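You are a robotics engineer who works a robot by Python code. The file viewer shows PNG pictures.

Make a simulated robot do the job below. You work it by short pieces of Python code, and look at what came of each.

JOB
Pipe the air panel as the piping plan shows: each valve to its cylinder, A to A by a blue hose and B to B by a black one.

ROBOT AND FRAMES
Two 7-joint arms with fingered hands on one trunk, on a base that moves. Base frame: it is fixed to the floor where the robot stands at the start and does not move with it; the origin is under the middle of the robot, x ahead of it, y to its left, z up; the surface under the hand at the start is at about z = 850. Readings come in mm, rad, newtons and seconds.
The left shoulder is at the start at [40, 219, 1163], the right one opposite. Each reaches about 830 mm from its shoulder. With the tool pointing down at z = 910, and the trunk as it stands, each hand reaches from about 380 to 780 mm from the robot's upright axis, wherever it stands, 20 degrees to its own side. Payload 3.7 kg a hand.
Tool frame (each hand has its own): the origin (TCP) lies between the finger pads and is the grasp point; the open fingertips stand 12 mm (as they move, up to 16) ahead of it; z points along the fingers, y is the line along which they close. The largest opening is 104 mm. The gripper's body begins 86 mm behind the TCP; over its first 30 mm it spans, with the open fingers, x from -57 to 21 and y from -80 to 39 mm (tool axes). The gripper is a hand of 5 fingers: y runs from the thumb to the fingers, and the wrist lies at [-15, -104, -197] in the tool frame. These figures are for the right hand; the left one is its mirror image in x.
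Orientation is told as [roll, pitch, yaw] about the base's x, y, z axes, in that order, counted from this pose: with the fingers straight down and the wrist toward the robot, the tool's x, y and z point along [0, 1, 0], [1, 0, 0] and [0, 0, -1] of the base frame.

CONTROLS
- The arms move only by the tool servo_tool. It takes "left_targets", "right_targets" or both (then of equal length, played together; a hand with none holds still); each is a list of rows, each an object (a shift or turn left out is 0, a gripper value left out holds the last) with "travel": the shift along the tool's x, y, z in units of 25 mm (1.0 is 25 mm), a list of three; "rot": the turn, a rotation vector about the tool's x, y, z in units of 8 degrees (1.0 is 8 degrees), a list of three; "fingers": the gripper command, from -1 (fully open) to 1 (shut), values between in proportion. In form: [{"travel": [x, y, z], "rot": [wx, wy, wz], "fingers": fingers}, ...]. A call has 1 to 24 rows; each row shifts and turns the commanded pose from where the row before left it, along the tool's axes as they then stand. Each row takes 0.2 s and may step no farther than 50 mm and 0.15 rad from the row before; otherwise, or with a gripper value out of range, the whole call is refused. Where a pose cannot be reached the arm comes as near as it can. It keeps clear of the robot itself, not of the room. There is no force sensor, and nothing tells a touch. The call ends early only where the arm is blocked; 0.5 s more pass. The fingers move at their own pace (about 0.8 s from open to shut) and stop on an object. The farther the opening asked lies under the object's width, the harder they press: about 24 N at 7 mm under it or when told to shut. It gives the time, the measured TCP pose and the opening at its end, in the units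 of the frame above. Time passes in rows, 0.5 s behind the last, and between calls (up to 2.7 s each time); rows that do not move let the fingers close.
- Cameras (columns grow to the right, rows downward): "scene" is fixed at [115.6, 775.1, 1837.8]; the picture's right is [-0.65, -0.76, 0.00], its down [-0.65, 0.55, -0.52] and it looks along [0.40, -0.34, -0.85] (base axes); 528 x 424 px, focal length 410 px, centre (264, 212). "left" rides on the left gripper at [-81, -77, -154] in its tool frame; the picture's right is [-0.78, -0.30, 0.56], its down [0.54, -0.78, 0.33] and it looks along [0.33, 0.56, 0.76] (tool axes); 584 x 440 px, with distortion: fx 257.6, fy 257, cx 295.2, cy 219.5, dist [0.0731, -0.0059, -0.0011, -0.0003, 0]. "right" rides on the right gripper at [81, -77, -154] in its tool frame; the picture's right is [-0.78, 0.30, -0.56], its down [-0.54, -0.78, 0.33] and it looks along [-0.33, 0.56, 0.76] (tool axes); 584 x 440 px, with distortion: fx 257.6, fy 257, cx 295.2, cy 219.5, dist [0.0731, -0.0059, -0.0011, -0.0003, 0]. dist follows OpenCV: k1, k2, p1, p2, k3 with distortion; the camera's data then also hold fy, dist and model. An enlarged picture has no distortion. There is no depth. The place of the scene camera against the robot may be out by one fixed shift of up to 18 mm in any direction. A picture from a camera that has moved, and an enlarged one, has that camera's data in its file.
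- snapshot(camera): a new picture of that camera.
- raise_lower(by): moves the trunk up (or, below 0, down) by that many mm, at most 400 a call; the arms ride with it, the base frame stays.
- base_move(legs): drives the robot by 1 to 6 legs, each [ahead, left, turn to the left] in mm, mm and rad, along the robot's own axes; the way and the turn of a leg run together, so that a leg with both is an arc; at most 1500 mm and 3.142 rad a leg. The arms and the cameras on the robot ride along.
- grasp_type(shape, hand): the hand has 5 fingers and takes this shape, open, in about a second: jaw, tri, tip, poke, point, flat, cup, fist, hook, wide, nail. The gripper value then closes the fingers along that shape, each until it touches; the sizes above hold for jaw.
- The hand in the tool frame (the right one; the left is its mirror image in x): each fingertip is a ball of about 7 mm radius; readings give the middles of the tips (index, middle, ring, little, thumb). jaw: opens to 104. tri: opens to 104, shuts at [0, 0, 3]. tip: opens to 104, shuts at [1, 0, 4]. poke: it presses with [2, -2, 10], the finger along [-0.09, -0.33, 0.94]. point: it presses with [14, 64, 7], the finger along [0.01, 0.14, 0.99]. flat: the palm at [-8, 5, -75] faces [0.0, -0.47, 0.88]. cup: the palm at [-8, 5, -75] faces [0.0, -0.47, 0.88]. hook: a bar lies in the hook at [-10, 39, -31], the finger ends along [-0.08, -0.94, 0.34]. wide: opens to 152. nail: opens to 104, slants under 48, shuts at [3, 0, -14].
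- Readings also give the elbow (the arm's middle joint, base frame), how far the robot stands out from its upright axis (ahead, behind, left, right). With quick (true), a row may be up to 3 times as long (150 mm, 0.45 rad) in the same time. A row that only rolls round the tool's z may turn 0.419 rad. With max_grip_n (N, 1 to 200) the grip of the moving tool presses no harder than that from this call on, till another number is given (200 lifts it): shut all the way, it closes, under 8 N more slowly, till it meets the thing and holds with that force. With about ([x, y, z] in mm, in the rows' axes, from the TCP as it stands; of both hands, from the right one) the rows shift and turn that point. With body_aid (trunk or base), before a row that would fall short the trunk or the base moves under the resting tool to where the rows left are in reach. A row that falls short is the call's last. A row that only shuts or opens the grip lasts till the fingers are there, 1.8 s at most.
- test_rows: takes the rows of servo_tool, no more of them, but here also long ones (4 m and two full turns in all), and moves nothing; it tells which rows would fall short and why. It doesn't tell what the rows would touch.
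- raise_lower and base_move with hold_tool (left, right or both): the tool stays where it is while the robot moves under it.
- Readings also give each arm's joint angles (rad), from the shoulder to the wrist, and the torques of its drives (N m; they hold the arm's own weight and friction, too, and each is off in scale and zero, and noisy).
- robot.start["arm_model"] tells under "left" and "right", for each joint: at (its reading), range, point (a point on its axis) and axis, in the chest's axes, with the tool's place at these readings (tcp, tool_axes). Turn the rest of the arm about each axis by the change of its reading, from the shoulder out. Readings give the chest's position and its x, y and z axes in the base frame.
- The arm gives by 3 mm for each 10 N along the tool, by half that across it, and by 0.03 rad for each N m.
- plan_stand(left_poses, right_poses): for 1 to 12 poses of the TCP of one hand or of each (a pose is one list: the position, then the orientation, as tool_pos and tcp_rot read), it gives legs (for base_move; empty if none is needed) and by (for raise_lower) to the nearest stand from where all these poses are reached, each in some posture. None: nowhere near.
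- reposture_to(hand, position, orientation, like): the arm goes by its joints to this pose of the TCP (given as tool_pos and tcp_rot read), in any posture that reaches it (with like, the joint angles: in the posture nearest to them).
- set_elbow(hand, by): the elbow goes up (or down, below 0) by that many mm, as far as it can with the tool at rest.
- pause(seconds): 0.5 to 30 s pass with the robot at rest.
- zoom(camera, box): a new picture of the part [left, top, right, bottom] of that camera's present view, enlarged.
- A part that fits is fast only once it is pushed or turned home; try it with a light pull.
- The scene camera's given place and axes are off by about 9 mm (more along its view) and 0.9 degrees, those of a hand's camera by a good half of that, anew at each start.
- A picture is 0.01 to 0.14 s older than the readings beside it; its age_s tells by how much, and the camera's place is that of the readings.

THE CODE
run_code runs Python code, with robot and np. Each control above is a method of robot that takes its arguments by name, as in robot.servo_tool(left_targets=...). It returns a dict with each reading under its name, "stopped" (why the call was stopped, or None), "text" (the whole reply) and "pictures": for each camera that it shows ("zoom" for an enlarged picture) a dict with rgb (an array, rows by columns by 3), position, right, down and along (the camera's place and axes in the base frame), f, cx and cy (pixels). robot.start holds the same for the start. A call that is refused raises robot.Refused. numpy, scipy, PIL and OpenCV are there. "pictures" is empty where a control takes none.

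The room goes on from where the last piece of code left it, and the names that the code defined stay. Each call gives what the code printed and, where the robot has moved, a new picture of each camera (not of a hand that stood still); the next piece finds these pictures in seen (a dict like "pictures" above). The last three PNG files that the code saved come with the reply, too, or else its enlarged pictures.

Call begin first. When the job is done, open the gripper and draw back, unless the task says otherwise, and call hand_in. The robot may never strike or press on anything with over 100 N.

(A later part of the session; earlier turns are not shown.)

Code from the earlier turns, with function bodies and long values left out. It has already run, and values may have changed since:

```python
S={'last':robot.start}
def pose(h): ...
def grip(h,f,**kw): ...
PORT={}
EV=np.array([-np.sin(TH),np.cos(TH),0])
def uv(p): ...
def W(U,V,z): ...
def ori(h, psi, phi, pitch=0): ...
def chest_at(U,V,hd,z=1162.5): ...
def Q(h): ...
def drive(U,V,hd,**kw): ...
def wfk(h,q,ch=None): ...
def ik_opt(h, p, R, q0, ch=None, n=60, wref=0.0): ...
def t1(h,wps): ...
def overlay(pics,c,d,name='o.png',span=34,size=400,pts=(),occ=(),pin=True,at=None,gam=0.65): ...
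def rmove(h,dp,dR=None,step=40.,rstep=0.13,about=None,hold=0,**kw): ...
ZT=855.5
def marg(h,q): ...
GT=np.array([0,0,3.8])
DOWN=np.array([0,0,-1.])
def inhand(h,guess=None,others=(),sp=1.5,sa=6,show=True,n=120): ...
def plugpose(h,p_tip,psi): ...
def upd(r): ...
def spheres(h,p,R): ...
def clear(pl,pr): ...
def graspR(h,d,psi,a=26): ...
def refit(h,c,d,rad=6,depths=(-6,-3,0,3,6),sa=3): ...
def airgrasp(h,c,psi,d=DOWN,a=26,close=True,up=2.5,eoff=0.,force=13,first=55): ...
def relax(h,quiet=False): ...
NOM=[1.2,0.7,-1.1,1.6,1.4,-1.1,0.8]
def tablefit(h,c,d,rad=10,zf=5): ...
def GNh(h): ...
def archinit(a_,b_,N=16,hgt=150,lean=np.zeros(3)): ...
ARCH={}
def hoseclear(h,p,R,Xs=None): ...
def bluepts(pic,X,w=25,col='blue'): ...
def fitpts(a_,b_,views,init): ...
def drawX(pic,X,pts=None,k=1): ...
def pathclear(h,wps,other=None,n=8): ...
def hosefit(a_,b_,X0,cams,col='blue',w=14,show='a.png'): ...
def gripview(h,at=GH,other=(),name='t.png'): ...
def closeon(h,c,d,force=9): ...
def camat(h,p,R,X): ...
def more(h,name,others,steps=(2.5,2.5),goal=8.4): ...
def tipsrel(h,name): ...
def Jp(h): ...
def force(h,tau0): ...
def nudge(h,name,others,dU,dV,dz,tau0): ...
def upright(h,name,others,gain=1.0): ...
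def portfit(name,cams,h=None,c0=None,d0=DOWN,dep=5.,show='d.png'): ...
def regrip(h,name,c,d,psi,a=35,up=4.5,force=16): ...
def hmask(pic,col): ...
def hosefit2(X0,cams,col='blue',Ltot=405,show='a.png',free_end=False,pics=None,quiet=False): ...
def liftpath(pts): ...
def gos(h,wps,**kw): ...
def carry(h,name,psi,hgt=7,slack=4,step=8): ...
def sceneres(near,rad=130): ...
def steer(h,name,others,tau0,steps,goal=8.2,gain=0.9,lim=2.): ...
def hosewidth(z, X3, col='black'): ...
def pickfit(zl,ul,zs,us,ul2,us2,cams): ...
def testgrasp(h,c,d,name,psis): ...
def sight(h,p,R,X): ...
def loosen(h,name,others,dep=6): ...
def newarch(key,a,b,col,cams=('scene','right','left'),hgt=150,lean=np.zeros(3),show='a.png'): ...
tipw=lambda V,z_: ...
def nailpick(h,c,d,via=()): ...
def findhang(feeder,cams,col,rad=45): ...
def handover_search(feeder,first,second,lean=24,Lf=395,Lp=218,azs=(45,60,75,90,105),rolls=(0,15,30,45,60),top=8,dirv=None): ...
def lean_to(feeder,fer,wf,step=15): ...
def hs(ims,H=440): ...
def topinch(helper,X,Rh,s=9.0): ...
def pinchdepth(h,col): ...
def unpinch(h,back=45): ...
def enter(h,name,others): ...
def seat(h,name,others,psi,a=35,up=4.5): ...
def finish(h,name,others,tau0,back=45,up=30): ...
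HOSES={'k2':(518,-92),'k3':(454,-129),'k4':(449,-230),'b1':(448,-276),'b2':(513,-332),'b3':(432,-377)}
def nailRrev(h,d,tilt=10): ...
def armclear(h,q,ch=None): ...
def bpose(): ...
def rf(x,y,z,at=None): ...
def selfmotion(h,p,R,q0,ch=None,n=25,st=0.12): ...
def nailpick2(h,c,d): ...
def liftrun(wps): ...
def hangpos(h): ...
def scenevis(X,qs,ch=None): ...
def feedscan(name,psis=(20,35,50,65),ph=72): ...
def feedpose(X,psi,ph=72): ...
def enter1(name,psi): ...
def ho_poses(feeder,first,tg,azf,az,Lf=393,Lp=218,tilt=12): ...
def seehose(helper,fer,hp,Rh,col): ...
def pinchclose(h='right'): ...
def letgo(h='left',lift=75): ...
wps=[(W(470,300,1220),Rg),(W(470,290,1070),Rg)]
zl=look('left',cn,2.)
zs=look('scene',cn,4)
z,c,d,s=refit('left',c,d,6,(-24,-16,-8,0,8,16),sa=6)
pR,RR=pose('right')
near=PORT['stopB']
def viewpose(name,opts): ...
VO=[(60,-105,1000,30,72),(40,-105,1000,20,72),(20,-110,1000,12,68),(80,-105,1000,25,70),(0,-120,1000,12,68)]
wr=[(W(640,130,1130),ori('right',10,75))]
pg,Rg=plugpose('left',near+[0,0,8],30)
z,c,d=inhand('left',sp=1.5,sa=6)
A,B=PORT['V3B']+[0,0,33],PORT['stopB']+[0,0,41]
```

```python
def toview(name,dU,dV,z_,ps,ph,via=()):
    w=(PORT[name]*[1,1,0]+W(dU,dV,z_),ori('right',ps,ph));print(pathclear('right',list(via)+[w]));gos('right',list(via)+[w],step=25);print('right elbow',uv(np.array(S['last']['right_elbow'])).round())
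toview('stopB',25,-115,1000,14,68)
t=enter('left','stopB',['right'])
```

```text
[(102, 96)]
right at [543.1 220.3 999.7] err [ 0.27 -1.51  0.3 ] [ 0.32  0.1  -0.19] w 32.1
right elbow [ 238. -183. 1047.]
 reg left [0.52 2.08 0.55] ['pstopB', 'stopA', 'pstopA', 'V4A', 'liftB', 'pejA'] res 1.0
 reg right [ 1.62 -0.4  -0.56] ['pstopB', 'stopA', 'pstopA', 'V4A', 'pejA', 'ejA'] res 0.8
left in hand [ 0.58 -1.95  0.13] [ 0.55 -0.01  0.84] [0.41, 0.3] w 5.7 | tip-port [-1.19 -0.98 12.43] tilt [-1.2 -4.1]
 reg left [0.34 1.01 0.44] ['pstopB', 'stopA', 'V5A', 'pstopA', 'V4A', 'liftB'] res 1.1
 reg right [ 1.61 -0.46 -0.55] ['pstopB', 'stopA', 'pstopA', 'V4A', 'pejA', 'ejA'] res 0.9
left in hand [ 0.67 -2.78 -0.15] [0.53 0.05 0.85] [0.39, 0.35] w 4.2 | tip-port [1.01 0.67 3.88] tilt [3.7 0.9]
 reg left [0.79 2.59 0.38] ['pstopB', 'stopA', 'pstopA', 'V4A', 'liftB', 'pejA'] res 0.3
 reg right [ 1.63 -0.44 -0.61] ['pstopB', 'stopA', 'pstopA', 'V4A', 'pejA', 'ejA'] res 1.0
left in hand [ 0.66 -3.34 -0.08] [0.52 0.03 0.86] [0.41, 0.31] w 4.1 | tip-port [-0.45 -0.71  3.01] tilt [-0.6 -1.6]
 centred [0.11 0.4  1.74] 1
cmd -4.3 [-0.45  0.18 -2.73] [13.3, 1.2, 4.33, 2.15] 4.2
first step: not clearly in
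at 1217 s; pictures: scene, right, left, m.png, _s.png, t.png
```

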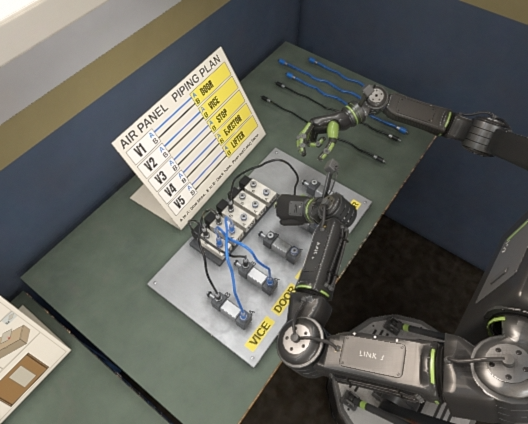

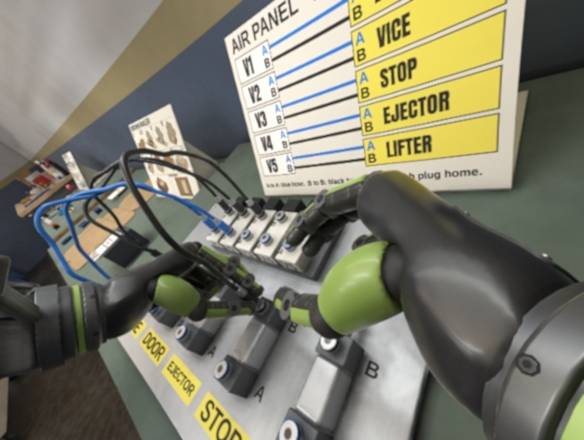

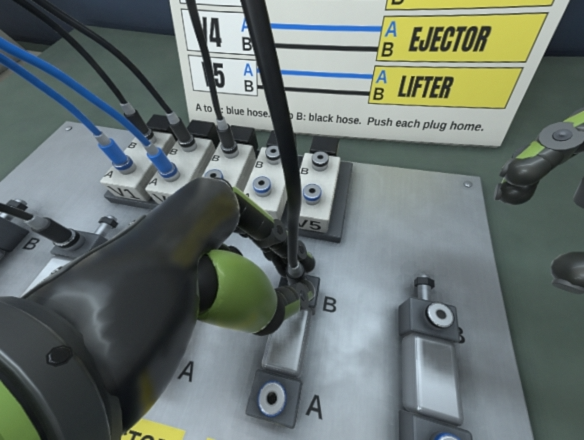

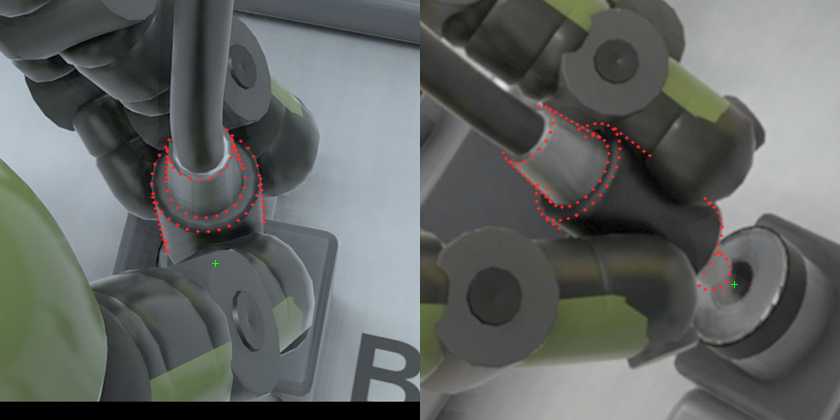

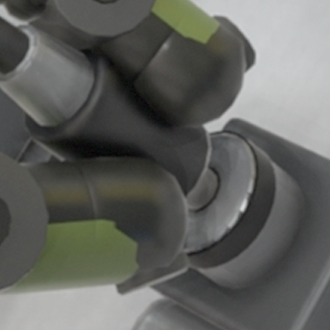

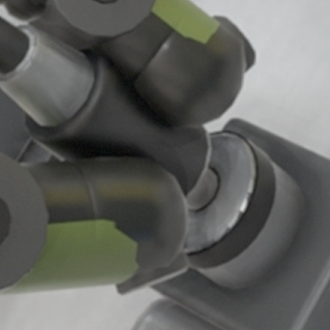

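```python
dep=seat('left','stopB',['right'],30)
```

```text
[-0. -0.] 3 defl 2.6 depth 3.0 tilt [ 0.6 -4.2] a 28 mid 8.8 [0.41, 0.27] 3.9 F [ 5. -4. -4.]
[ 0.1 -1. ] 2.5 defl 3.3 depth 3.6 tilt [-2.3 -3.7] a 30 mid 7.2 [0.44, 0.26] 4.6 F [ 5. -6. -7.]
stopB depth 3.7 tilt [-2.4 -4.3] [0.42, 0.39]
off [-0.4 -0.2 -0.8]
off [0.9 0.2 0.5]
index [12.   0.1 27.3] r 12.0
middle [ 4.9 12.9 15.6] r 13.8
ring [-32.1  51.9  63.9] r 61.0
little [-40.3  61.5  59.5] r 73.6
thumb [-8.5 -1.3 21.4] r 8.6
[-0.1 -1.2] 3.5 defl 3.1 depth 3.5 tilt [-1.2 -5.2] a 31 mid 16.2 [0.39, 0.36] 3.6 F [ 3. -5. -7.]
[-0.3 -1.1] 3.5 defl 5.8 depth 3.8 tilt [-1.3 -4.3] a 32 mid 15.4 [0.39, 0.33] 4.0 F [  3.  -6. -12.]
[-0.3 -0.9] 3 defl 7.6 depth 4.7 tilt [-3.4 -3.5] a 34 mid 14.1 [0.39, 0.31] 4.1 F [ -0.  -5. -13.]
[-0.7 -0.7] 2.5 defl 6.9 depth 8.8 tilt [-3.1 -3.5] a 34 mid 10.2 [0.41, 0.29] 4.0 F [  2.  -7. -13.]
at 1229 s; pictures: scene, left, d.png, m.png
```

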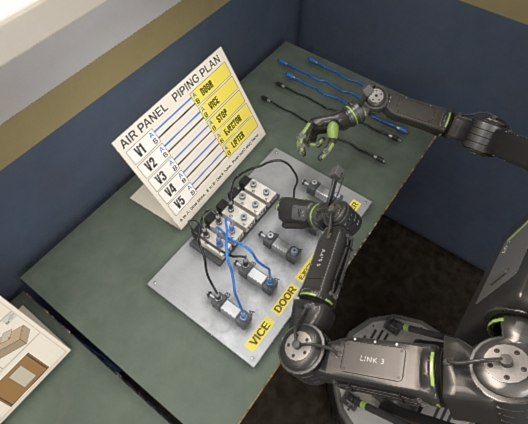

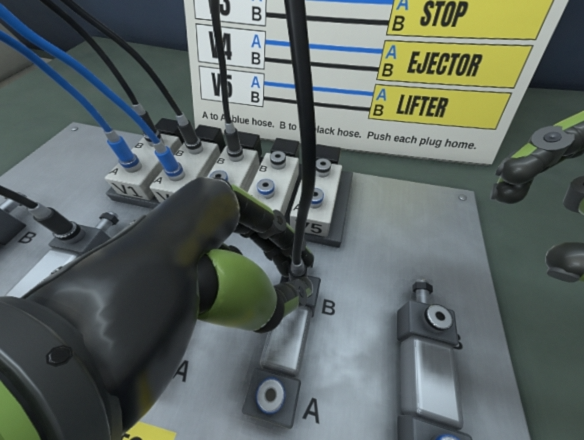

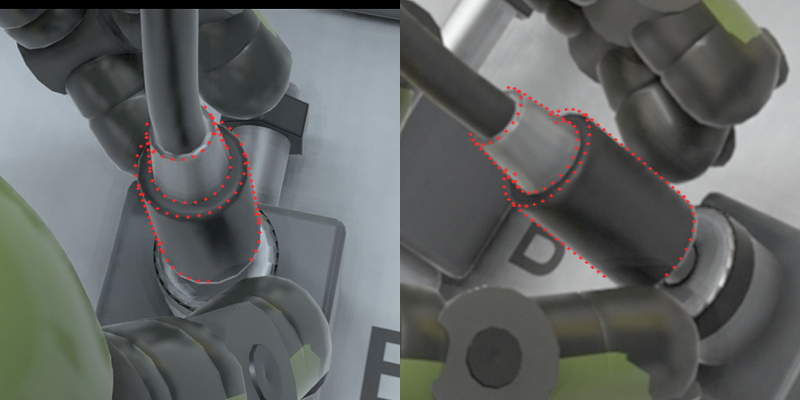

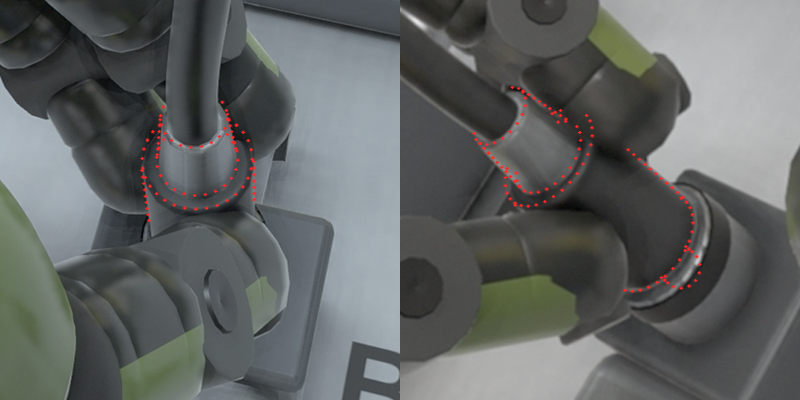

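```python
finish('left','stopB',['right'],S['tau0'])
print(pathclear('left',[(W(460,290,1060),ori('left',30,40))]))
gos('left',[(W(460,290,1060),ori('left',30,40))],step=25)
gos('right',[(W(560,40,1090),ori('right',5,60))],step=30)
newarch('3B','V3B','stopB','black',hgt=160)
```

```text
(0, 0, 2.5) defl 9.0 depth 9.0 tilt [-2.8 -2.3] a 35 c [ 2.1 -0.6  6.3] [0.4, 0.3] 4.1 F [ -1.  -5. -13.]
(0, 0, 2) defl 11.4 depth 8.9 tilt [-2.3 -1.1] a 36 c [ 2.2 -0.6  5. ] [0.39, 0.29] 4.9 F [  3.  -6. -18.]
(0, 0, np.float64(-16.899999999999977)) defl -4.0 depth 10.6 tilt [ 0.8 -2.9] a 32 c [3.9 0.7 8.4] [0.35, 0.29] 4.0 F [-1. -4.  8.]
stopB depth 9.2 tilt [3.2 1.3] [0.46, 0.44]
[(135, 26)]
left at [ 382.1  389.7 1059.1] err [-1.65 -1.17  0.9 ] [-0.2   0.2   0.06] w 29.0
right at [ 533.8  169.5 1090.9] err [ 1.76 -1.06 -0.9 ] [ 0.21 -0.23  0.61] w 32.1
[[686, 307, 944], [684, 303, 969], [681, 297, 994], [677, 292, 1018], [667, 283, 1040], [653, 271, 1056], [636, 259, 1070], [618, 246, 1082], [601, 233, 1096], [582, 219, 1097], [567, 209, 1081], [557, 202, 1059], [549, 196, 1036], [548, 195, 1011], [551, 198, 986], [551, 200, 961], [554, 202, 936]]
at 1240 s; pictures: scene, right, left, m.png, d.png, a.png
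```

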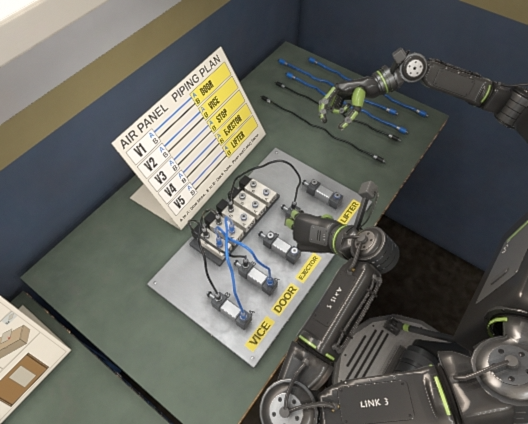

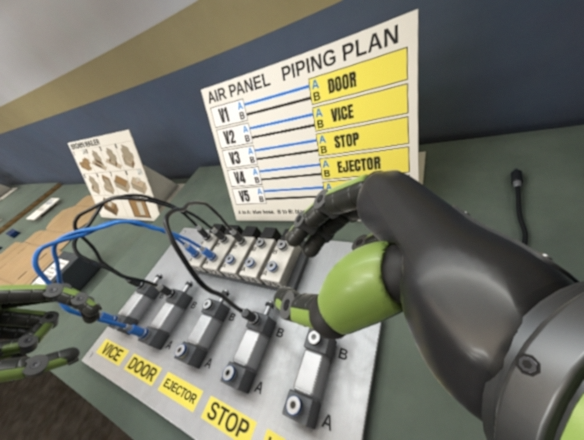

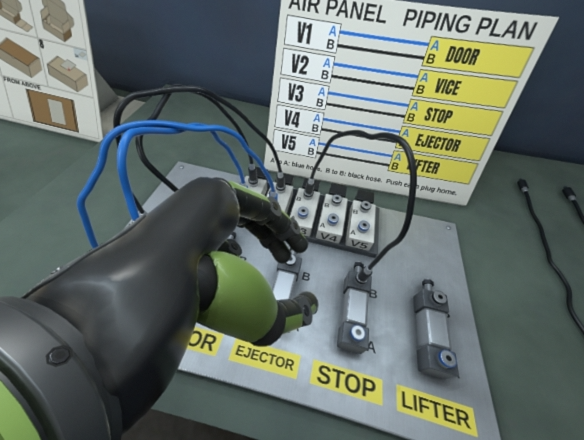

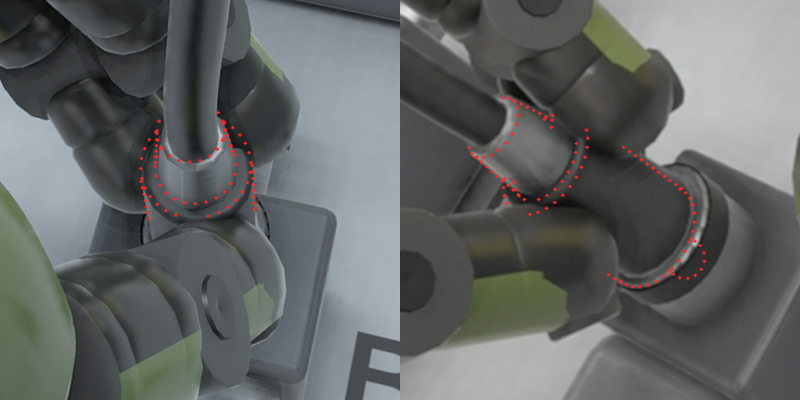

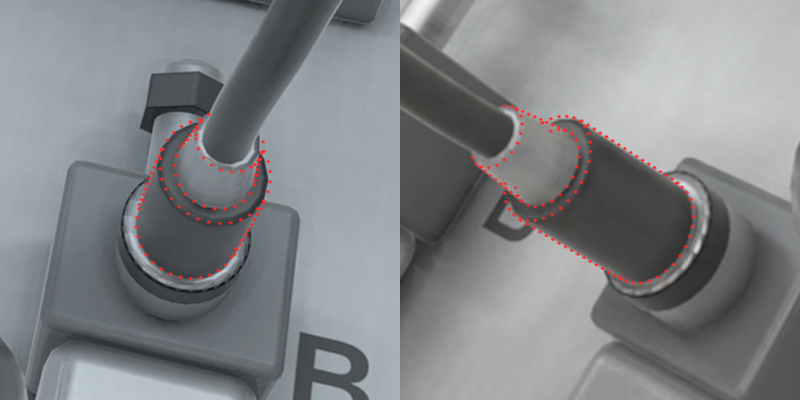

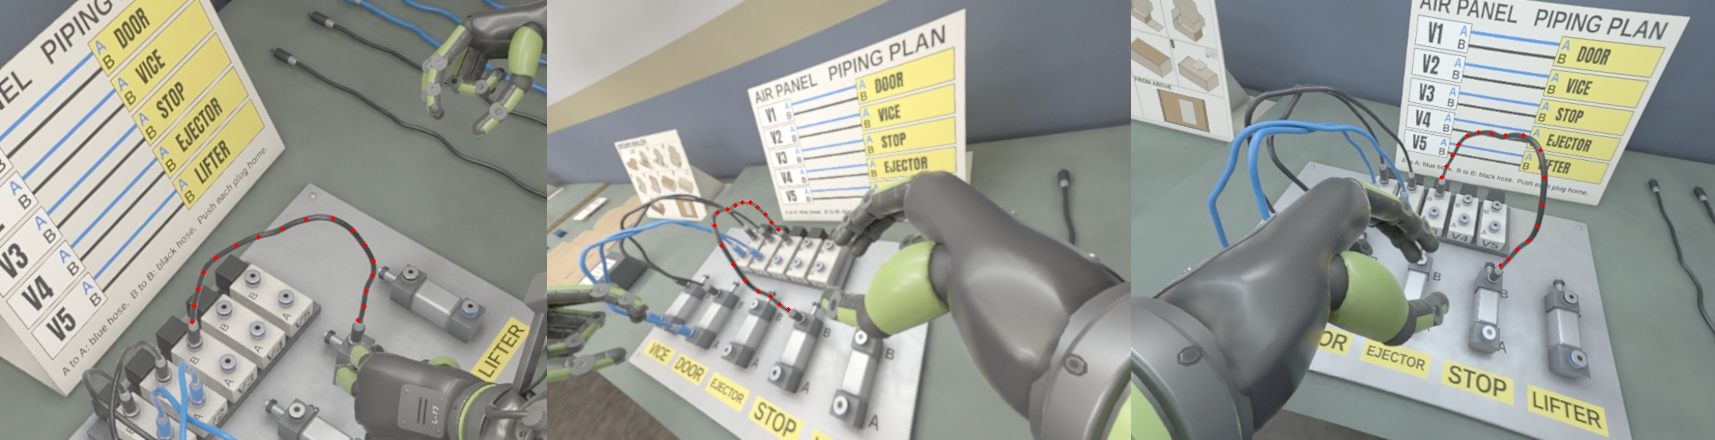

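```python
PAIR={'3A':('V3A','stopA'),'4B':('V4B','ejB'),'4A':('V4A','ejA'),'5B':('V5B','liftB'),'5A':('V5A','liftA')}
def predarch(k):
    A,B=PORT[PAIR[k][0]]+[0,0,33],PORT[PAIR[k][1]]+[0,0,33];sp=np.linalg.norm(A-B);return np.vstack([A,archinit(A,B,hgt=185-0.17*sp),B])
def scanport(h,name,Xs,psis,aa=(35,),ch=None,show=True):
    out=[]
    for psi in psis:
        best=None
        for a_ in aa:
            R=graspR(h,DOWN,psi,a_);p=PORT[name]+[0,0,18]-R@GT;hc=hoseclear(h,p,R,Xs)
            if best is None or hc.min()>best[0]:best=(int(hc.min()),int(hc.argmin()),a_)
        out.append((psi,)+best[:2])
    return out
for order in (['3A','4B','4A','5B','5A'],['4B','5B','3A','4A','5A'],['4B','3A','4A','5B','5A']):
    Xs=list(ARCH.values());print(order)
    for k in order:
        v,cy=PAIR[k];print(' ',k,'valve',scanport('right',v,Xs,(-60,-45,-30,-15,0,15,30,45,60)));print('     cyl  ',scanport('left',cy,Xs,(0,15,30,45,60,75)))
        Xs=Xs+[predarch(k)]
```

```text
['3A', '4B', '4A', '5B', '5A']
  3A valve [(-60, 27, 5), (-45, 28, 0), (-30, 14, 8), (-15, -14, 8), (0, -23, 9), (15, -10, 9), (30, -13, 3), (45, -16, 3), (60, -23, 2)]
     cyl   [(0, 36, 1), (15, 42, 1), (30, 49, 1), (45, 56, 1), (60, 59, 0), (75, 60, 0)]
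  4B valve [(-60, -16, 9), (-45, -50, 9), (-30, -27, 9), (-15, -13, 9), (0, -11, 10), (15, -1, 10), (30, 19, 10), (45, 33, 1), (60, 27, 1)]
     cyl   [(0, -16, 9), (15, 1, 4), (30, 9, 4), (45, 24, 4), (60, 18, 10), (75, 4, 10)]
  4A valve [(-60, -5, 4), (-45, -20, 8), (-30, -29, 8), (-15, -27, 8), (0, -4, 11), (15, -6, 10), (30, -3, 3), (45, -13, 3), (60, -22, 2)]
     cyl   [(0, 3, 4), (15, 1, 4), (30, 11, 4), (45, 27, 4), (60, 39, 2), (75, 52, 2)]
  5B valve [(-60, -52, 9), (-45, -21, 8), (-30, -11, 10), (-15, -3, 10), (0, 14, 10), (15, 35, 0), (30, 34, 0), (45, 34, 0), (60, 28, 1)]
     cyl   [(0, -25, 8), (15, -11, 4), (30, 1, 4), (45, 16, 4), (60, 24, 4), (75, 38, 4)]
  5A valve [(-60, -33, 7), (-45, -19, 8), (-30, -4, 6), (-15, -19, 8), (0, -40, 8), (15, -10, 8), (30, -7, 3), (45, -15, 3), (60, -22, 2)]
     cyl   [(0, -4, 4), (15, -3, 4), (30, 9, 4), (45, 27, 4), (60, 38, 3), (75, 49, 3)]
['4B', '5B', '3A', '4A', '5A']
  4B valve [(-60, 21, 7), (-45, -6, 8), (-30, -27, 9), (-15, -13, 9), (0, -11, 10), (15, -1, 10), (30, 19, 10), (45, 33, 1), (60, 27, 1)]
     cyl   [(0, -16, 9), (15, 1, 4), (30, 9, 4), (45, 24, 4), (60, 30, 4), (75, 37, 10)]
  5B valve [(-60, -22, 8), (-45, -21, 8), (-30, -11, 10), (-15, -3, 10), (0, 14, 10), (15, 35, 0), (30, 34, 0), (45, 34, 0), (60, 28, 1)]
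     cyl   [(0, -13, 7), (15, -11, 4), (30, 1, 4), (45, 19, 4), (60, 30, 3), (75, 41, 3)]
  3A valve [(-60, -35, 7), (-45, -14, 7), (-30, -9, 6), (-15, -14, 8), (0, -23, 9), (15, -27, 9), (30, -51, 9), (45, -39, 8), (60, -23, 2)]
     cyl   [(0, 34, 4), (15, 42, 1), (30, 49, 1), (45, 56, 1), (60, 59, 0), (75, 60, 0)]
  4A valve [(-60, -5, 4), (-45, -20, 8), (-30, -29, 8), (-15, -27, 8), (0, -12, 3), (15, -37, 9), (30, -35, 4), (45, -25, 7), (60, -27, 7)]
     cyl   [(0, 3, 4), (15, 1, 4), (30, 11, 4), (45, 27, 4), (60, 39, 2), (75, 52, 2)]
  5A valve [(-60, -33, 7), (-45, -19, 8), (-30, -4, 6), (-15, -19, 8), (0, -40, 8), (15, -10, 8), (30, -7, 3), (45, -15, 3), (60, -22, 2)]
     cyl   [(0, -4, 4), (15, -3, 4), (30, 9, 4), (45, 27, 4), (60, 38, 3), (75, 49, 3)]
['4B', '3A', '4A', '5B', '5A']
  4B valve [(-60, 21, 7), (-45, -6, 8), (-30, -27, 9), (-15, -13, 9), (0, -11, 10), (15, -1, 10), (30, 19, 10), (45, 33, 1), (60, 27, 1)]
     cyl   [(0, -16, 9), (15, 1, 4), (30, 9, 4), (45, 24, 4), (60, 30, 4), (75, 37, 10)]
  3A valve [(-60, -35, 7), (-45, -14, 7), (-30, -9, 6), (-15, -14, 8), (0, -23, 9), (15, -19, 4), (30, -32, 4), (45, -24, 4), (60, -23, 2)]
     cyl   [(0, 34, 4), (15, 42, 1), (30, 49, 1), (45, 56, 1), (60, 59, 0), (75, 60, 0)]
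  4A valve [(-60, -5, 4), (-45, -20, 8), (-30, -29, 8), (-15, -27, 8), (0, -4, 11), (15, -6, 10), (30, -3, 3), (45, -13, 3), (60, -22, 2)]
     cyl   [(0, 3, 4), (15, 1, 4), (30, 11, 4), (45, 27, 4), (60, 39, 2), (75, 52, 2)]
  5B valve [(-60, -52, 9), (-45, -21, 8), (-30, -11, 10), (-15, -3, 10), (0, 14, 10), (15, 35, 0), (30, 34, 0), (45, 34, 0), (60, 28, 1)]
     cyl   [(0, -25, 8), (15, -11, 4), (30, 1, 4), (45, 16, 4), (60, 24, 4), (75, 38, 4)]
  5A valve [(-60, -33, 7), (-45, -19, 8), (-30, -4, 6), (-15, -19, 8), (0, -40, 8), (15, -10, 8), (30, -7, 3), (45, -15, 3), (60, -22, 2)]
     cyl   [(0, -4, 4), (15, -3, 4), (30, 9, 4), (45, 27, 4), (60, 38, 3), (75, 49, 3)]
at 1240 s; pictures: none, as the robot has not moved
```

```python
for bV in (250,290,330,370):
  for bU in (0,35):
    ch=chest_at(bU,bV,0,1230);R=graspR('right',DOWN,-45,35);p=PORT['V3A']+[0,0,18]-R@GT;q,ok=ik_opt('right',p,R,np.array(NOM),ch);print(bU,bV,ok,q.round(1),round(marg('right',q),2),armclear('right',q,ch))
def pickscan(nm,ats):
    U,V=HOSES[nm];Rn=nailRrev('left',W(-1,0,0));pn=W(U,V,ZT)-Rn@GNh('left')
    for at in ats:
        ch=chest_at(*at[:3],at[3] if len(at)>3 else 1230);qs=sorted(selfmotion('left',pn,Rn,np.array([0.9,0.6,-1.3,1.6,1.0,-0.8,-0.2]),ch),key=lambda q:wfk('left',q,ch)[2][3][2])
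        print(at,[(round(float(marg('left',q)),2),min(armclear('left',q,ch)[0]),armclear('left',q,ch)[1][2]) for q in qs[::4]],armclear('left',qs[len(qs)//2],ch)[1] if qs else None)
pickscan('b1',[(25,110,-45),(25,70,-45),(25,70,-35),(25,40,-50)])
```

```text
0 250 True [ 1.1  0.  -1.4  1.2  0.3 -1.3  2.2] 0.43 ([208, 60], [327, 39, 1098])
35 250 True [ 1.1  0.1 -1.3  1.3  0.2 -1.4  2.2] 0.47 ([193, 55], [353, 25, 1080])
0 290 True [ 1.   0.1 -1.3  1.3  0.2 -1.3  2.1] 0.53 ([210, 61], [316, 46, 1078])
35 290 True [ 1.   0.2 -1.2  1.5  0.1 -1.4  2.1] 0.57 ([196, 56], [339, 34, 1059])
0 330 True [ 1.   0.2 -1.2  1.4  0.2 -1.3  2.1] 0.63 ([213, 62], [306, 54, 1068])
35 330 True [ 0.9  0.3 -1.1  1.5  0.1 -1.4  2.1] 0.59 ([201, 58], [326, 42, 1049])
0 370 True [ 0.9  0.3 -1.1  1.4  0.2 -1.3  2. ] 0.71 ([219, 64], [293, 65, 1059])
35 370 True [ 0.9  0.4 -1.1  1.6  0.2 -1.4  2. ] 0.62 ([206, 60], [315, 49, 1050])
(25, 110, -45) [(0.26, 211, 970), (0.36, 180, 973), (0.51, 134, 987), (0.66, 84, 1020), (0.75, 58, 1064), (0.78, 66, 1114), (0.65, 100, 1165), (0.34, 149, 1212)] [450, 120, 1064]
(25, 70, -45) [(0.3, 226, 952), (0.18, 254, 955), (0.57, 143, 969), (0.74, 84, 1003), (0.86, 51, 1049), (0.9, 54, 1100), (0.74, 84, 1152), (0.43, 132, 1202), (0.18, 182, 1241)] [463, 120, 1061]
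(25, 70, -35) [(0.17, 235, 973), (0.32, 188, 977), (0.49, 130, 1000), (0.6, 87, 1038), (0.66, 71, 1086), (0.65, 90, 1139), (0.47, 132, 1191), (0.19, 184, 1233)] [436, 120, 1074]
(25, 40, -50) [(0.34, 243, 934), (0.21, 269, 939), (0.65, 153, 950), (0.82, 88, 984), (0.82, 46, 1030), (0.82, 39, 1079), (0.82, 63, 1128), (0.61, 102, 1176), (0.32, 153, 1221)] [478, 118, 1054]
at 1240 s; pictures: none, as the robot has not moved
```

```python
def park():
    pl_=pose('left');pr_=pose('right')
    wr=[(pr_[0]*[1,1,0]+W(-20,-20,1240),ori('right',5,55)),(rf(440,-200,1290),ori('right',0,50))]
    wl=[(pl_[0]*[1,1,0]+[0,0,1250],ori('left',15,35)),(rf(480,200,1270),ori('left',-30,10))]
    print(pathclear('right',wr));gos('right',wr,step=35,quiet=True);print(pathclear('left',wl));gos('left',wl,step=35,quiet=True);relax('left')
    upd(robot.set_elbow(hand='right',by=float(1135-S['last']['right_elbow'][2])));print(Q('right'),S['last']['stands out'])
def drivecheck(ats):
    for at in ats:
        ch=chest_at(*at,S['last']['chest position'][2]);o=[]
        for h in('left','right'):
            p,R,js=wfk(h,Q(h),ch);A,r=spheres(h,p,R);o.append((h,uv(p).round().tolist(),'minV',round(min((A@EV-r).min(),js[3]@EV-80)),'arm',min(armclear(h,Q(h),ch)[0]),'hand',int(hoseclear(h,p,R).min())))
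        print(at,o)
park();drivecheck([(15,170,-20),(25,100,-45)])
```

```text
[(236, 144), (231, 228)]
[(232, 71), (243, 160)]
left relax [ 1.59  0.81 -0.77  1.64  1.59 -1.72  0.38] -> [ 1.99  0.94 -1.37  1.63  1.86 -1.42  0.33] aim [ 2.    0.95 -1.4   1.63  1.87 -1.4   0.32] dz 68
[ 1.07  0.78 -0.07  1.95  1.51 -1.7   1.14] [543.0, 296.0, 535.0, 517.0]
(15, 170, -20) [('left', [529.0, 193.0, 1273.0], 'minV', 154, 'arm', 198, 'hand', 167), ('right', [356.0, -173.0, 1290.0], 'minV', -411, 'arm', 580, 'hand', 464)]
(25, 100, -45) [('left', [501.0, -97.0, 1273.0], 'minV', -146, 'arm', 165, 'hand', 336), ('right', [189.0, -355.0, 1290.0], 'minV', -468, 'arm', 665, 'hand', 686)]
at 1248 s; pictures: scene, right, left
```

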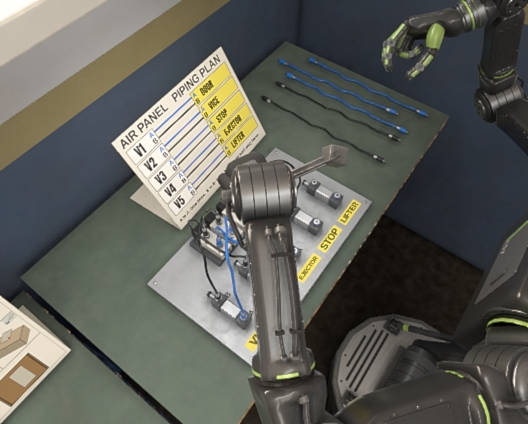

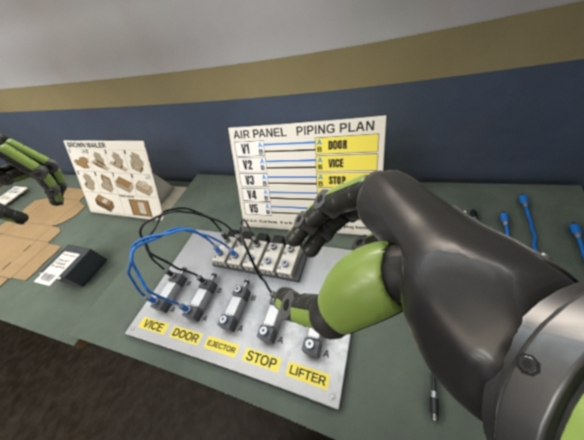

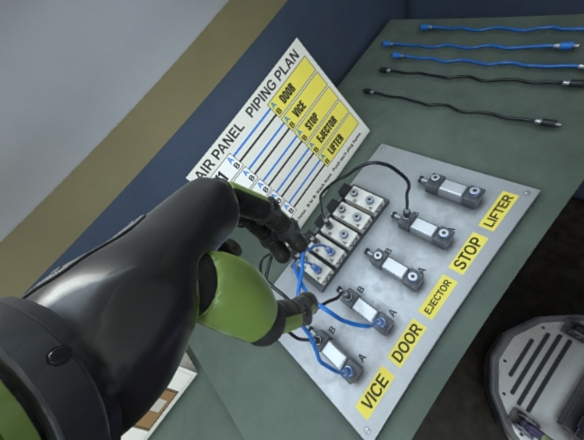

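```python
def hover(nm,at):
    drive((at[0]+bpose()[0])/2,(at[1]+bpose()[1])/2+10,at[2]/2);r=drive(*at)
    if r['stopped']:raise RuntimeError('bump')
    upd(robot.grasp_type(shape='nail',hand='left'));grip('left',0.55)
    U,V=HOSES[nm];c=W(U,V,ZT);d=W(-1,0,0);Rn=nailRrev('left',d);wps=[(W(U+10,V+25,1100),ori('left',-80,0)),(c+[0,0,60]-Rn@GNh('left'),Rn)]
    print(t1('left',wps),pathclear('left',wps))
    gos('left',wps[:1],step=30,quiet=True);print(Q('left'),armclear('left',Q('left')))
    gos('left',[((wps[0][0]+wps[1][0])/2,Rn)],step=25,quiet=True);print(Q('left'),armclear('left',Q('left')))
    gos('left',wps[1:],step=25,quiet=True);print(Q('left'),armclear('left',Q('left')))
    z,c,d,s=tablefit('left',c,d,14);print(uv(c),uv(d),s);overlay([z],c,d,size=450,span=50);return c,d
c,d=hover('b1',(25,110,-45))
```

```text
base [ 15.18 178.43] -22.7 None
base [ 22.2  110.25] -44.8 None
every row is in reach [(187, 328), (187, 330)]
[ 1.73  0.55 -1.56  1.59  1.41 -1.08  0.5 ] ([136, 148], [509, 138, 1271])
[ 1.62  0.5  -1.72  1.6   1.2  -0.9   0.43] ([114, 126], [505, 123, 1233])
[ 1.42  0.42 -1.78  1.48  0.99 -0.75  0.49] ([95, 107], [493, 103, 1183])
[ 452.66 -276.78  855.5 ] [-1.  0.  0.] [0.51]
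at 1260 s; pictures: scene, right, left, o.png
```

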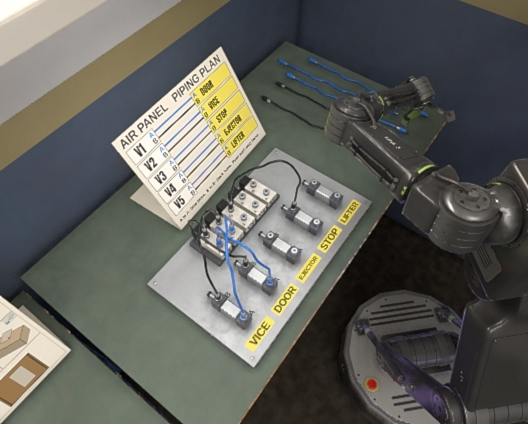

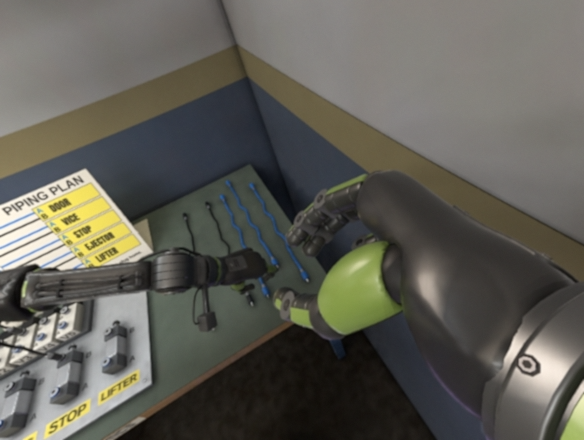

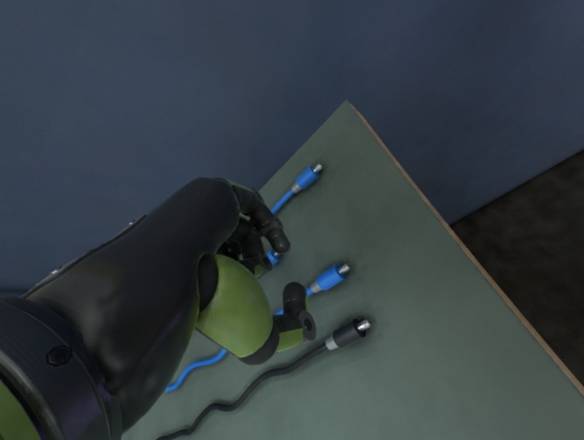

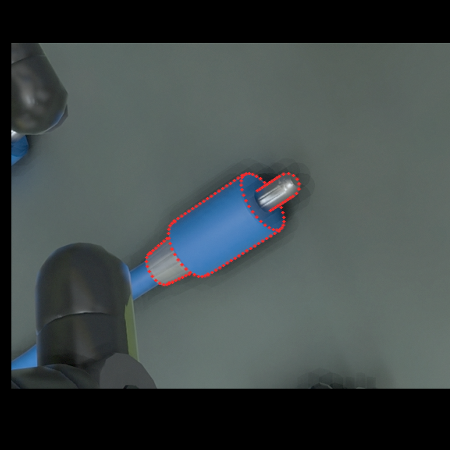

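```python
nailpick2('left',c,d)
wps=liftpath([(480,-275,1000,-90,15),(520,-275,1130,-80,40),(560,-270,1220,-60,55),(570,-250,1320,-40,65),(570,-220,1420,-20,72)])
print(t1('left',wps),pathclear('left',wps))
```

```text
left at [ 509.  -162.7  871.8] err [ 0.48 -0.67 -0.31] [ 0.24 -0.27 -0.18] w 22.7
[ 450.57 -274.78  855.5 ] [-1.  0.  0.] [0.46] ([87, 99], [489, 101, 1165])
above [ 1.42 -0.57 -9.98] 865.7 [0.52]
down at 863.2
Traceback (most recent call last):
  File "code282", line 1, in <module>
    nailpick2('left',c,d)
    ~~~~~~~~~^^^^^^^^^^^^
  File "code257", line 7, in nailpick2
    if gz>859.5:raise RuntimeError('not down')
                ^^^^^^^^^^^^^^^^^^^^^^^^^^^^^^
RuntimeError: not down
at 1263 s; pictures: scene, left, 4223_zoom.png, 4226_zoom.png, 4229_zoom.png
```

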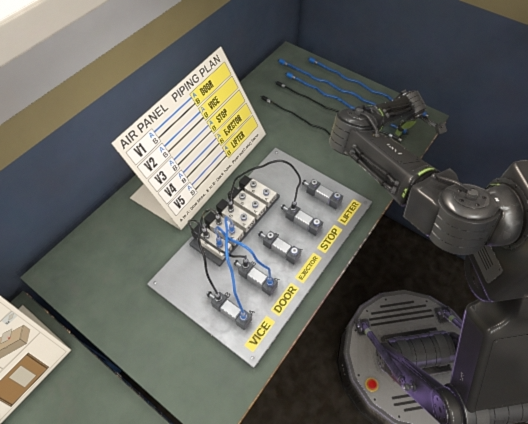

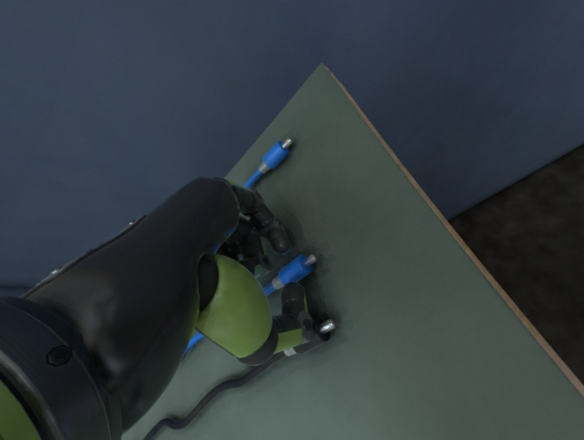

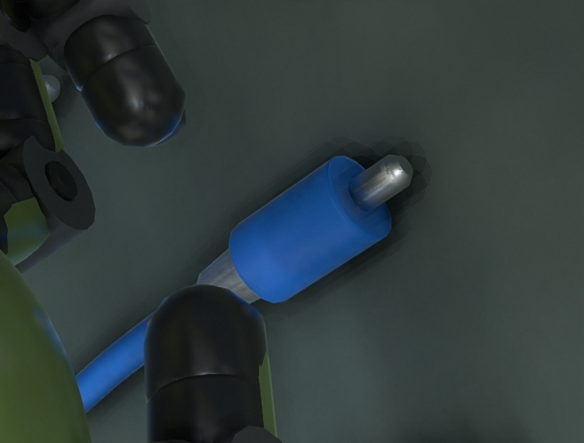

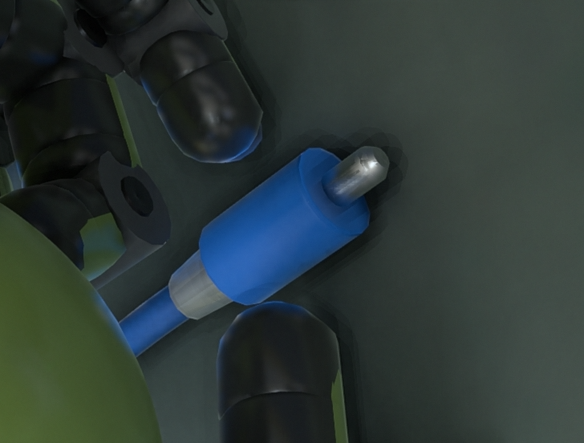

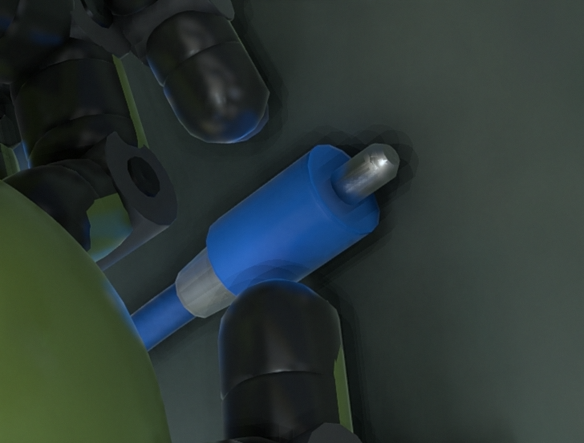

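```python
rmove('left',[0,0,7],step=4)
rmove('left',W(0,-12,0),step=3);rmove('left',W(0,-10,-3),step=3);rmove('left',W(0,5,0),step=3);rmove('left',[0,0,30],step=10)
z,c,d,s=tablefit('left',c+W(0,-16,0),d,12);print(uv(c),uv(d),s);overlay([z],c,d,size=450,span=60)
```

```text
[ 452.28 -291.3   855.5 ] [-0.99 -0.14  0.  ] [0.43]
at 1268 s; pictures: scene, left, o.png
```

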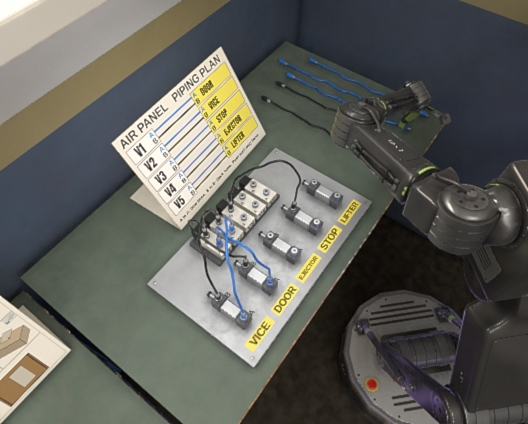

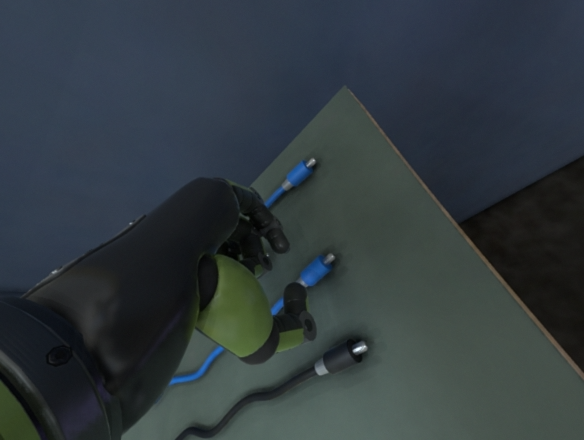

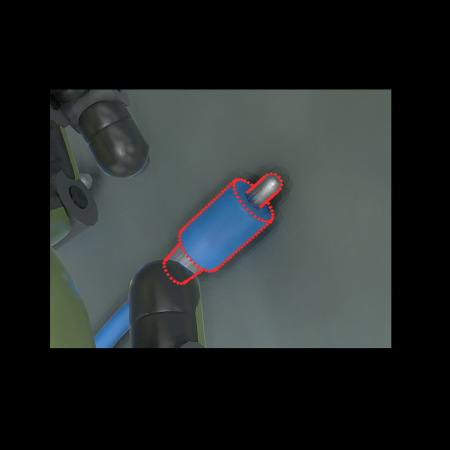

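```python
nailpick2('left',c,d)
wps=liftpath([(480,-285,1000,-85,15),(520,-280,1130,-78,40),(560,-270,1220,-60,55),(570,-250,1320,-40,65),(570,-220,1420,-20,72)])
print(t1('left',wps),pathclear('left',wps))
```

```text
left at [ 511.8 -178.6  871.1] err [0.44 1.73 0.39] [ 0.24 -0.31  0.1 ] w 23.3
[ 452.68 -290.46  855.5 ] [-0.99 -0.14  0.  ] [0.43] ([101, 113], [479, 83, 1158])
above [ 0.37 -0.24 -7.17] 862.6 [0.55]
down at 858.5
w 9.4
w 8.9 [-3.5, 11.4, -14.4] [-1.3, -13.3, -15.3]
every row is in reach [(245, 335), (252, 338), (337, 332), (349, 327), (359, 332)]
at 1275 s; pictures: scene, left, t.png
```

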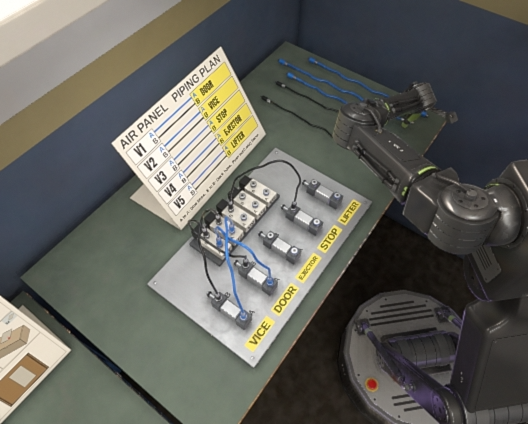

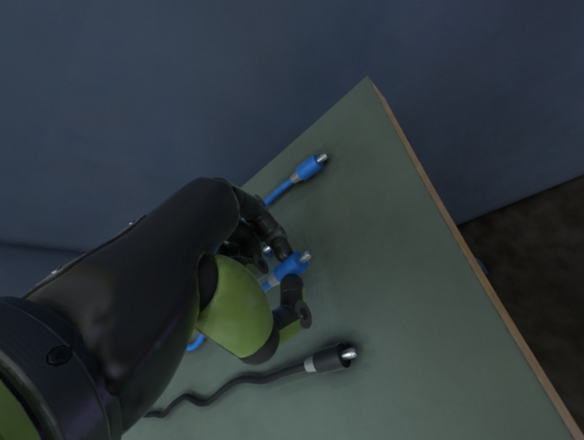

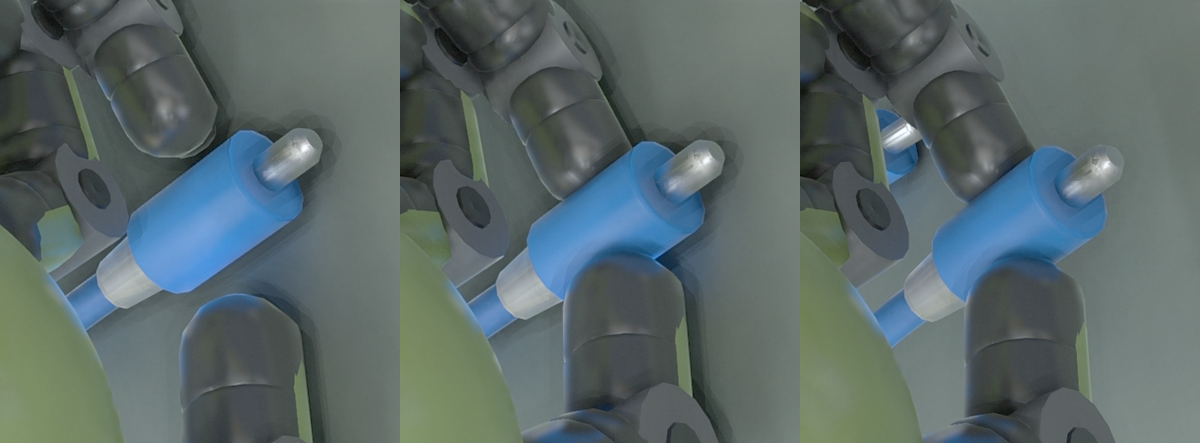

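```python
wps=liftpath([(480,-285,1000,-85,15),(520,-280,1130,-78,40),(560,-275,1220,-60,55),(570,-265,1320,-42,65),(570,-240,1420,-22,72)])
liftrun(wps)
drivecheck([(20,160,-25),(10,250,-10)])
```

```text
[ 481. -285. 1001.] 8.9 [ 1.44  0.47 -1.49  1.22  1.68 -0.89  0.05] ([92, 104], [503, 117, 1198])
[ 521. -280. 1130.] 9.0 [ 1.5   0.45 -1.23  0.86  2.05 -1.2  -0.02] ([116, 128], [500, 109, 1223])
[ 561. -275. 1221.] 9.0 [ 1.56  0.56 -1.15  0.95  2.06 -1.08  0.36] ([101, 113], [513, 144, 1234])
[ 568. -265. 1319.] 9.0 [ 1.71  0.71 -1.24  1.21  1.93 -0.84  0.9 ] ([116, 128], [520, 192, 1269])
[ 569. -240. 1419.] 9.0 [ 1.98  0.8  -1.4   1.45  1.48 -0.78  1.68] ([172, 184], [510, 232, 1327])
(20, 160, -25) [('left', [646.0, 20.0, 1424.0], 'minV', 4, 'arm', 177, 'hand', 314), ('right', [330.0, -211.0, 1292.0], 'minV', -426, 'arm', 598, 'hand', 507)]
(10, 250, -10) [('left', [651.0, 277.0, 1424.0], 'minV', 261, 'arm', 271, 'hand', 305), ('right', [405.0, -29.0, 1292.0], 'minV', -310, 'arm', 494, 'hand', 337)]
at 1284 s; pictures: scene, left, t.png
```

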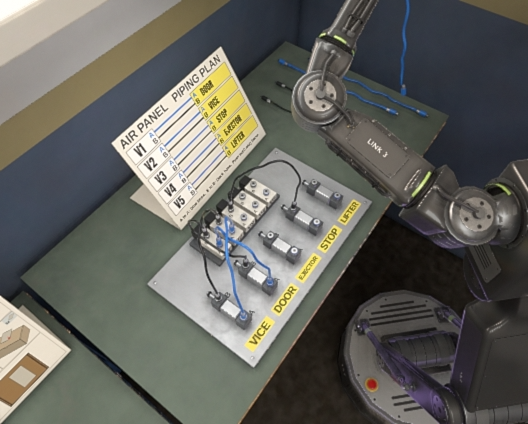

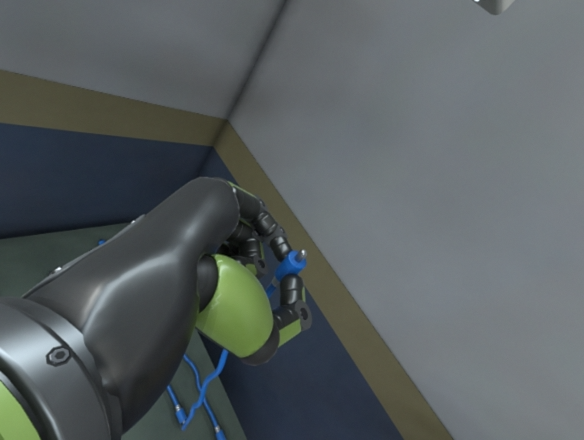

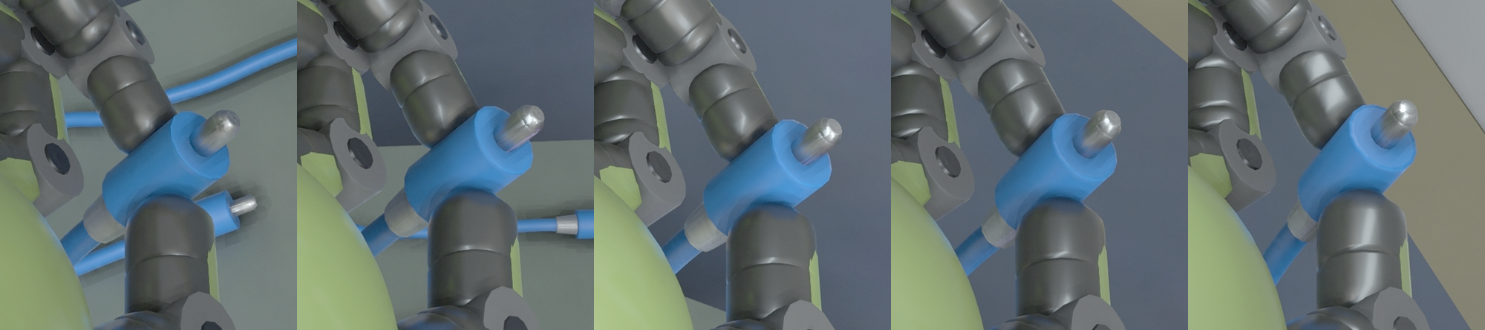

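```python
drive(20,165,-25)
gos('left',[feedpose(W(500,90,990),15)],step=10,rstep=0.05);print(Q('left'),armclear('left',Q('left')),uv(hangpos('left')))
drivecheck([(0,230,-18)])
drive(0,230,-18);print(uv(hangpos('left')))
gos('right',[(rf(420,-300,1230),ori('right',-18,50))],step=30)
drivecheck([(25,320,0)])
drive(25,320,0,hold_tool='left');print(uv(hangpos('left')),Q('left'),clear(pose('left'),pose('right')))
feedscan('V3A',(35,50,65))
```

```text
base [ 20.78 161.78] -25.5 None
left at [ 476.3  185.5 1426.2] err [-1.2   0.16  1.61] [-0.07 -0.3   0.13] w 9.0
[ 2.24  0.93 -1.39  2.11  1.15 -1.29  2.48] ([219, 234], [399, 493, 1360]) [501.1   89.61 988.46]
(0, 230, -18) [('left', [486.0, 199.0, 1429.0], 'minV', 183, 'arm', 284, 'hand', 306), ('right', [353.0, -101.0, 1289.0], 'minV', -348, 'arm', 558, 'hand', 411)]
base [ -1.14 230.82] -17.7 None
[485.78 224.91 991.24]
right at [ 342.  -110.4 1227.6] err [-0.49  3.68  2.4 ] [-0.02 -0.06 -0.16] w 32.1
(25, 320, 0) [('left', [496.0, 441.0, 1429.0], 'minV', 424, 'arm', 387, 'hand', 297), ('right', [441.0, 16.0, 1229.0], 'minV', -235, 'arm', 421, 'hand', 255)]
base [ 25.21 320.05] -0.0 None
[483.98 220.36 989.48] [ 2.17  0.34 -1.38  1.84  1.01 -1.19  2.64] (238, (np.int64(5), np.int64(10)))
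35 [(1154, 0.13, 37, 85), (1171, 0.36, 12, 96), (1208, 0.56, -6, 143), (1258, 0.71, -15, 201), (1314, 0.61, -17, 245), (1371, 0.43, -12, 271), (1424, 0.25, 2, 283)]
50 [(1161, 0.1, 65, 90), (1186, 0.31, 35, 98), (1228, 0.4, 15, 140), (1280, 0.48, 4, 198), (1337, 0.4, 4, 249), (1394, 0.22, 10, 281)]
65 [(1185, 0.11, 72, 101), (1218, 0.23, 43, 114), (1263, 0.23, 24, 155), (1314, 0.29, 15, 208), (1368, 0.22, 17, 263)]
at 1299 s; pictures: scene, right, left
```

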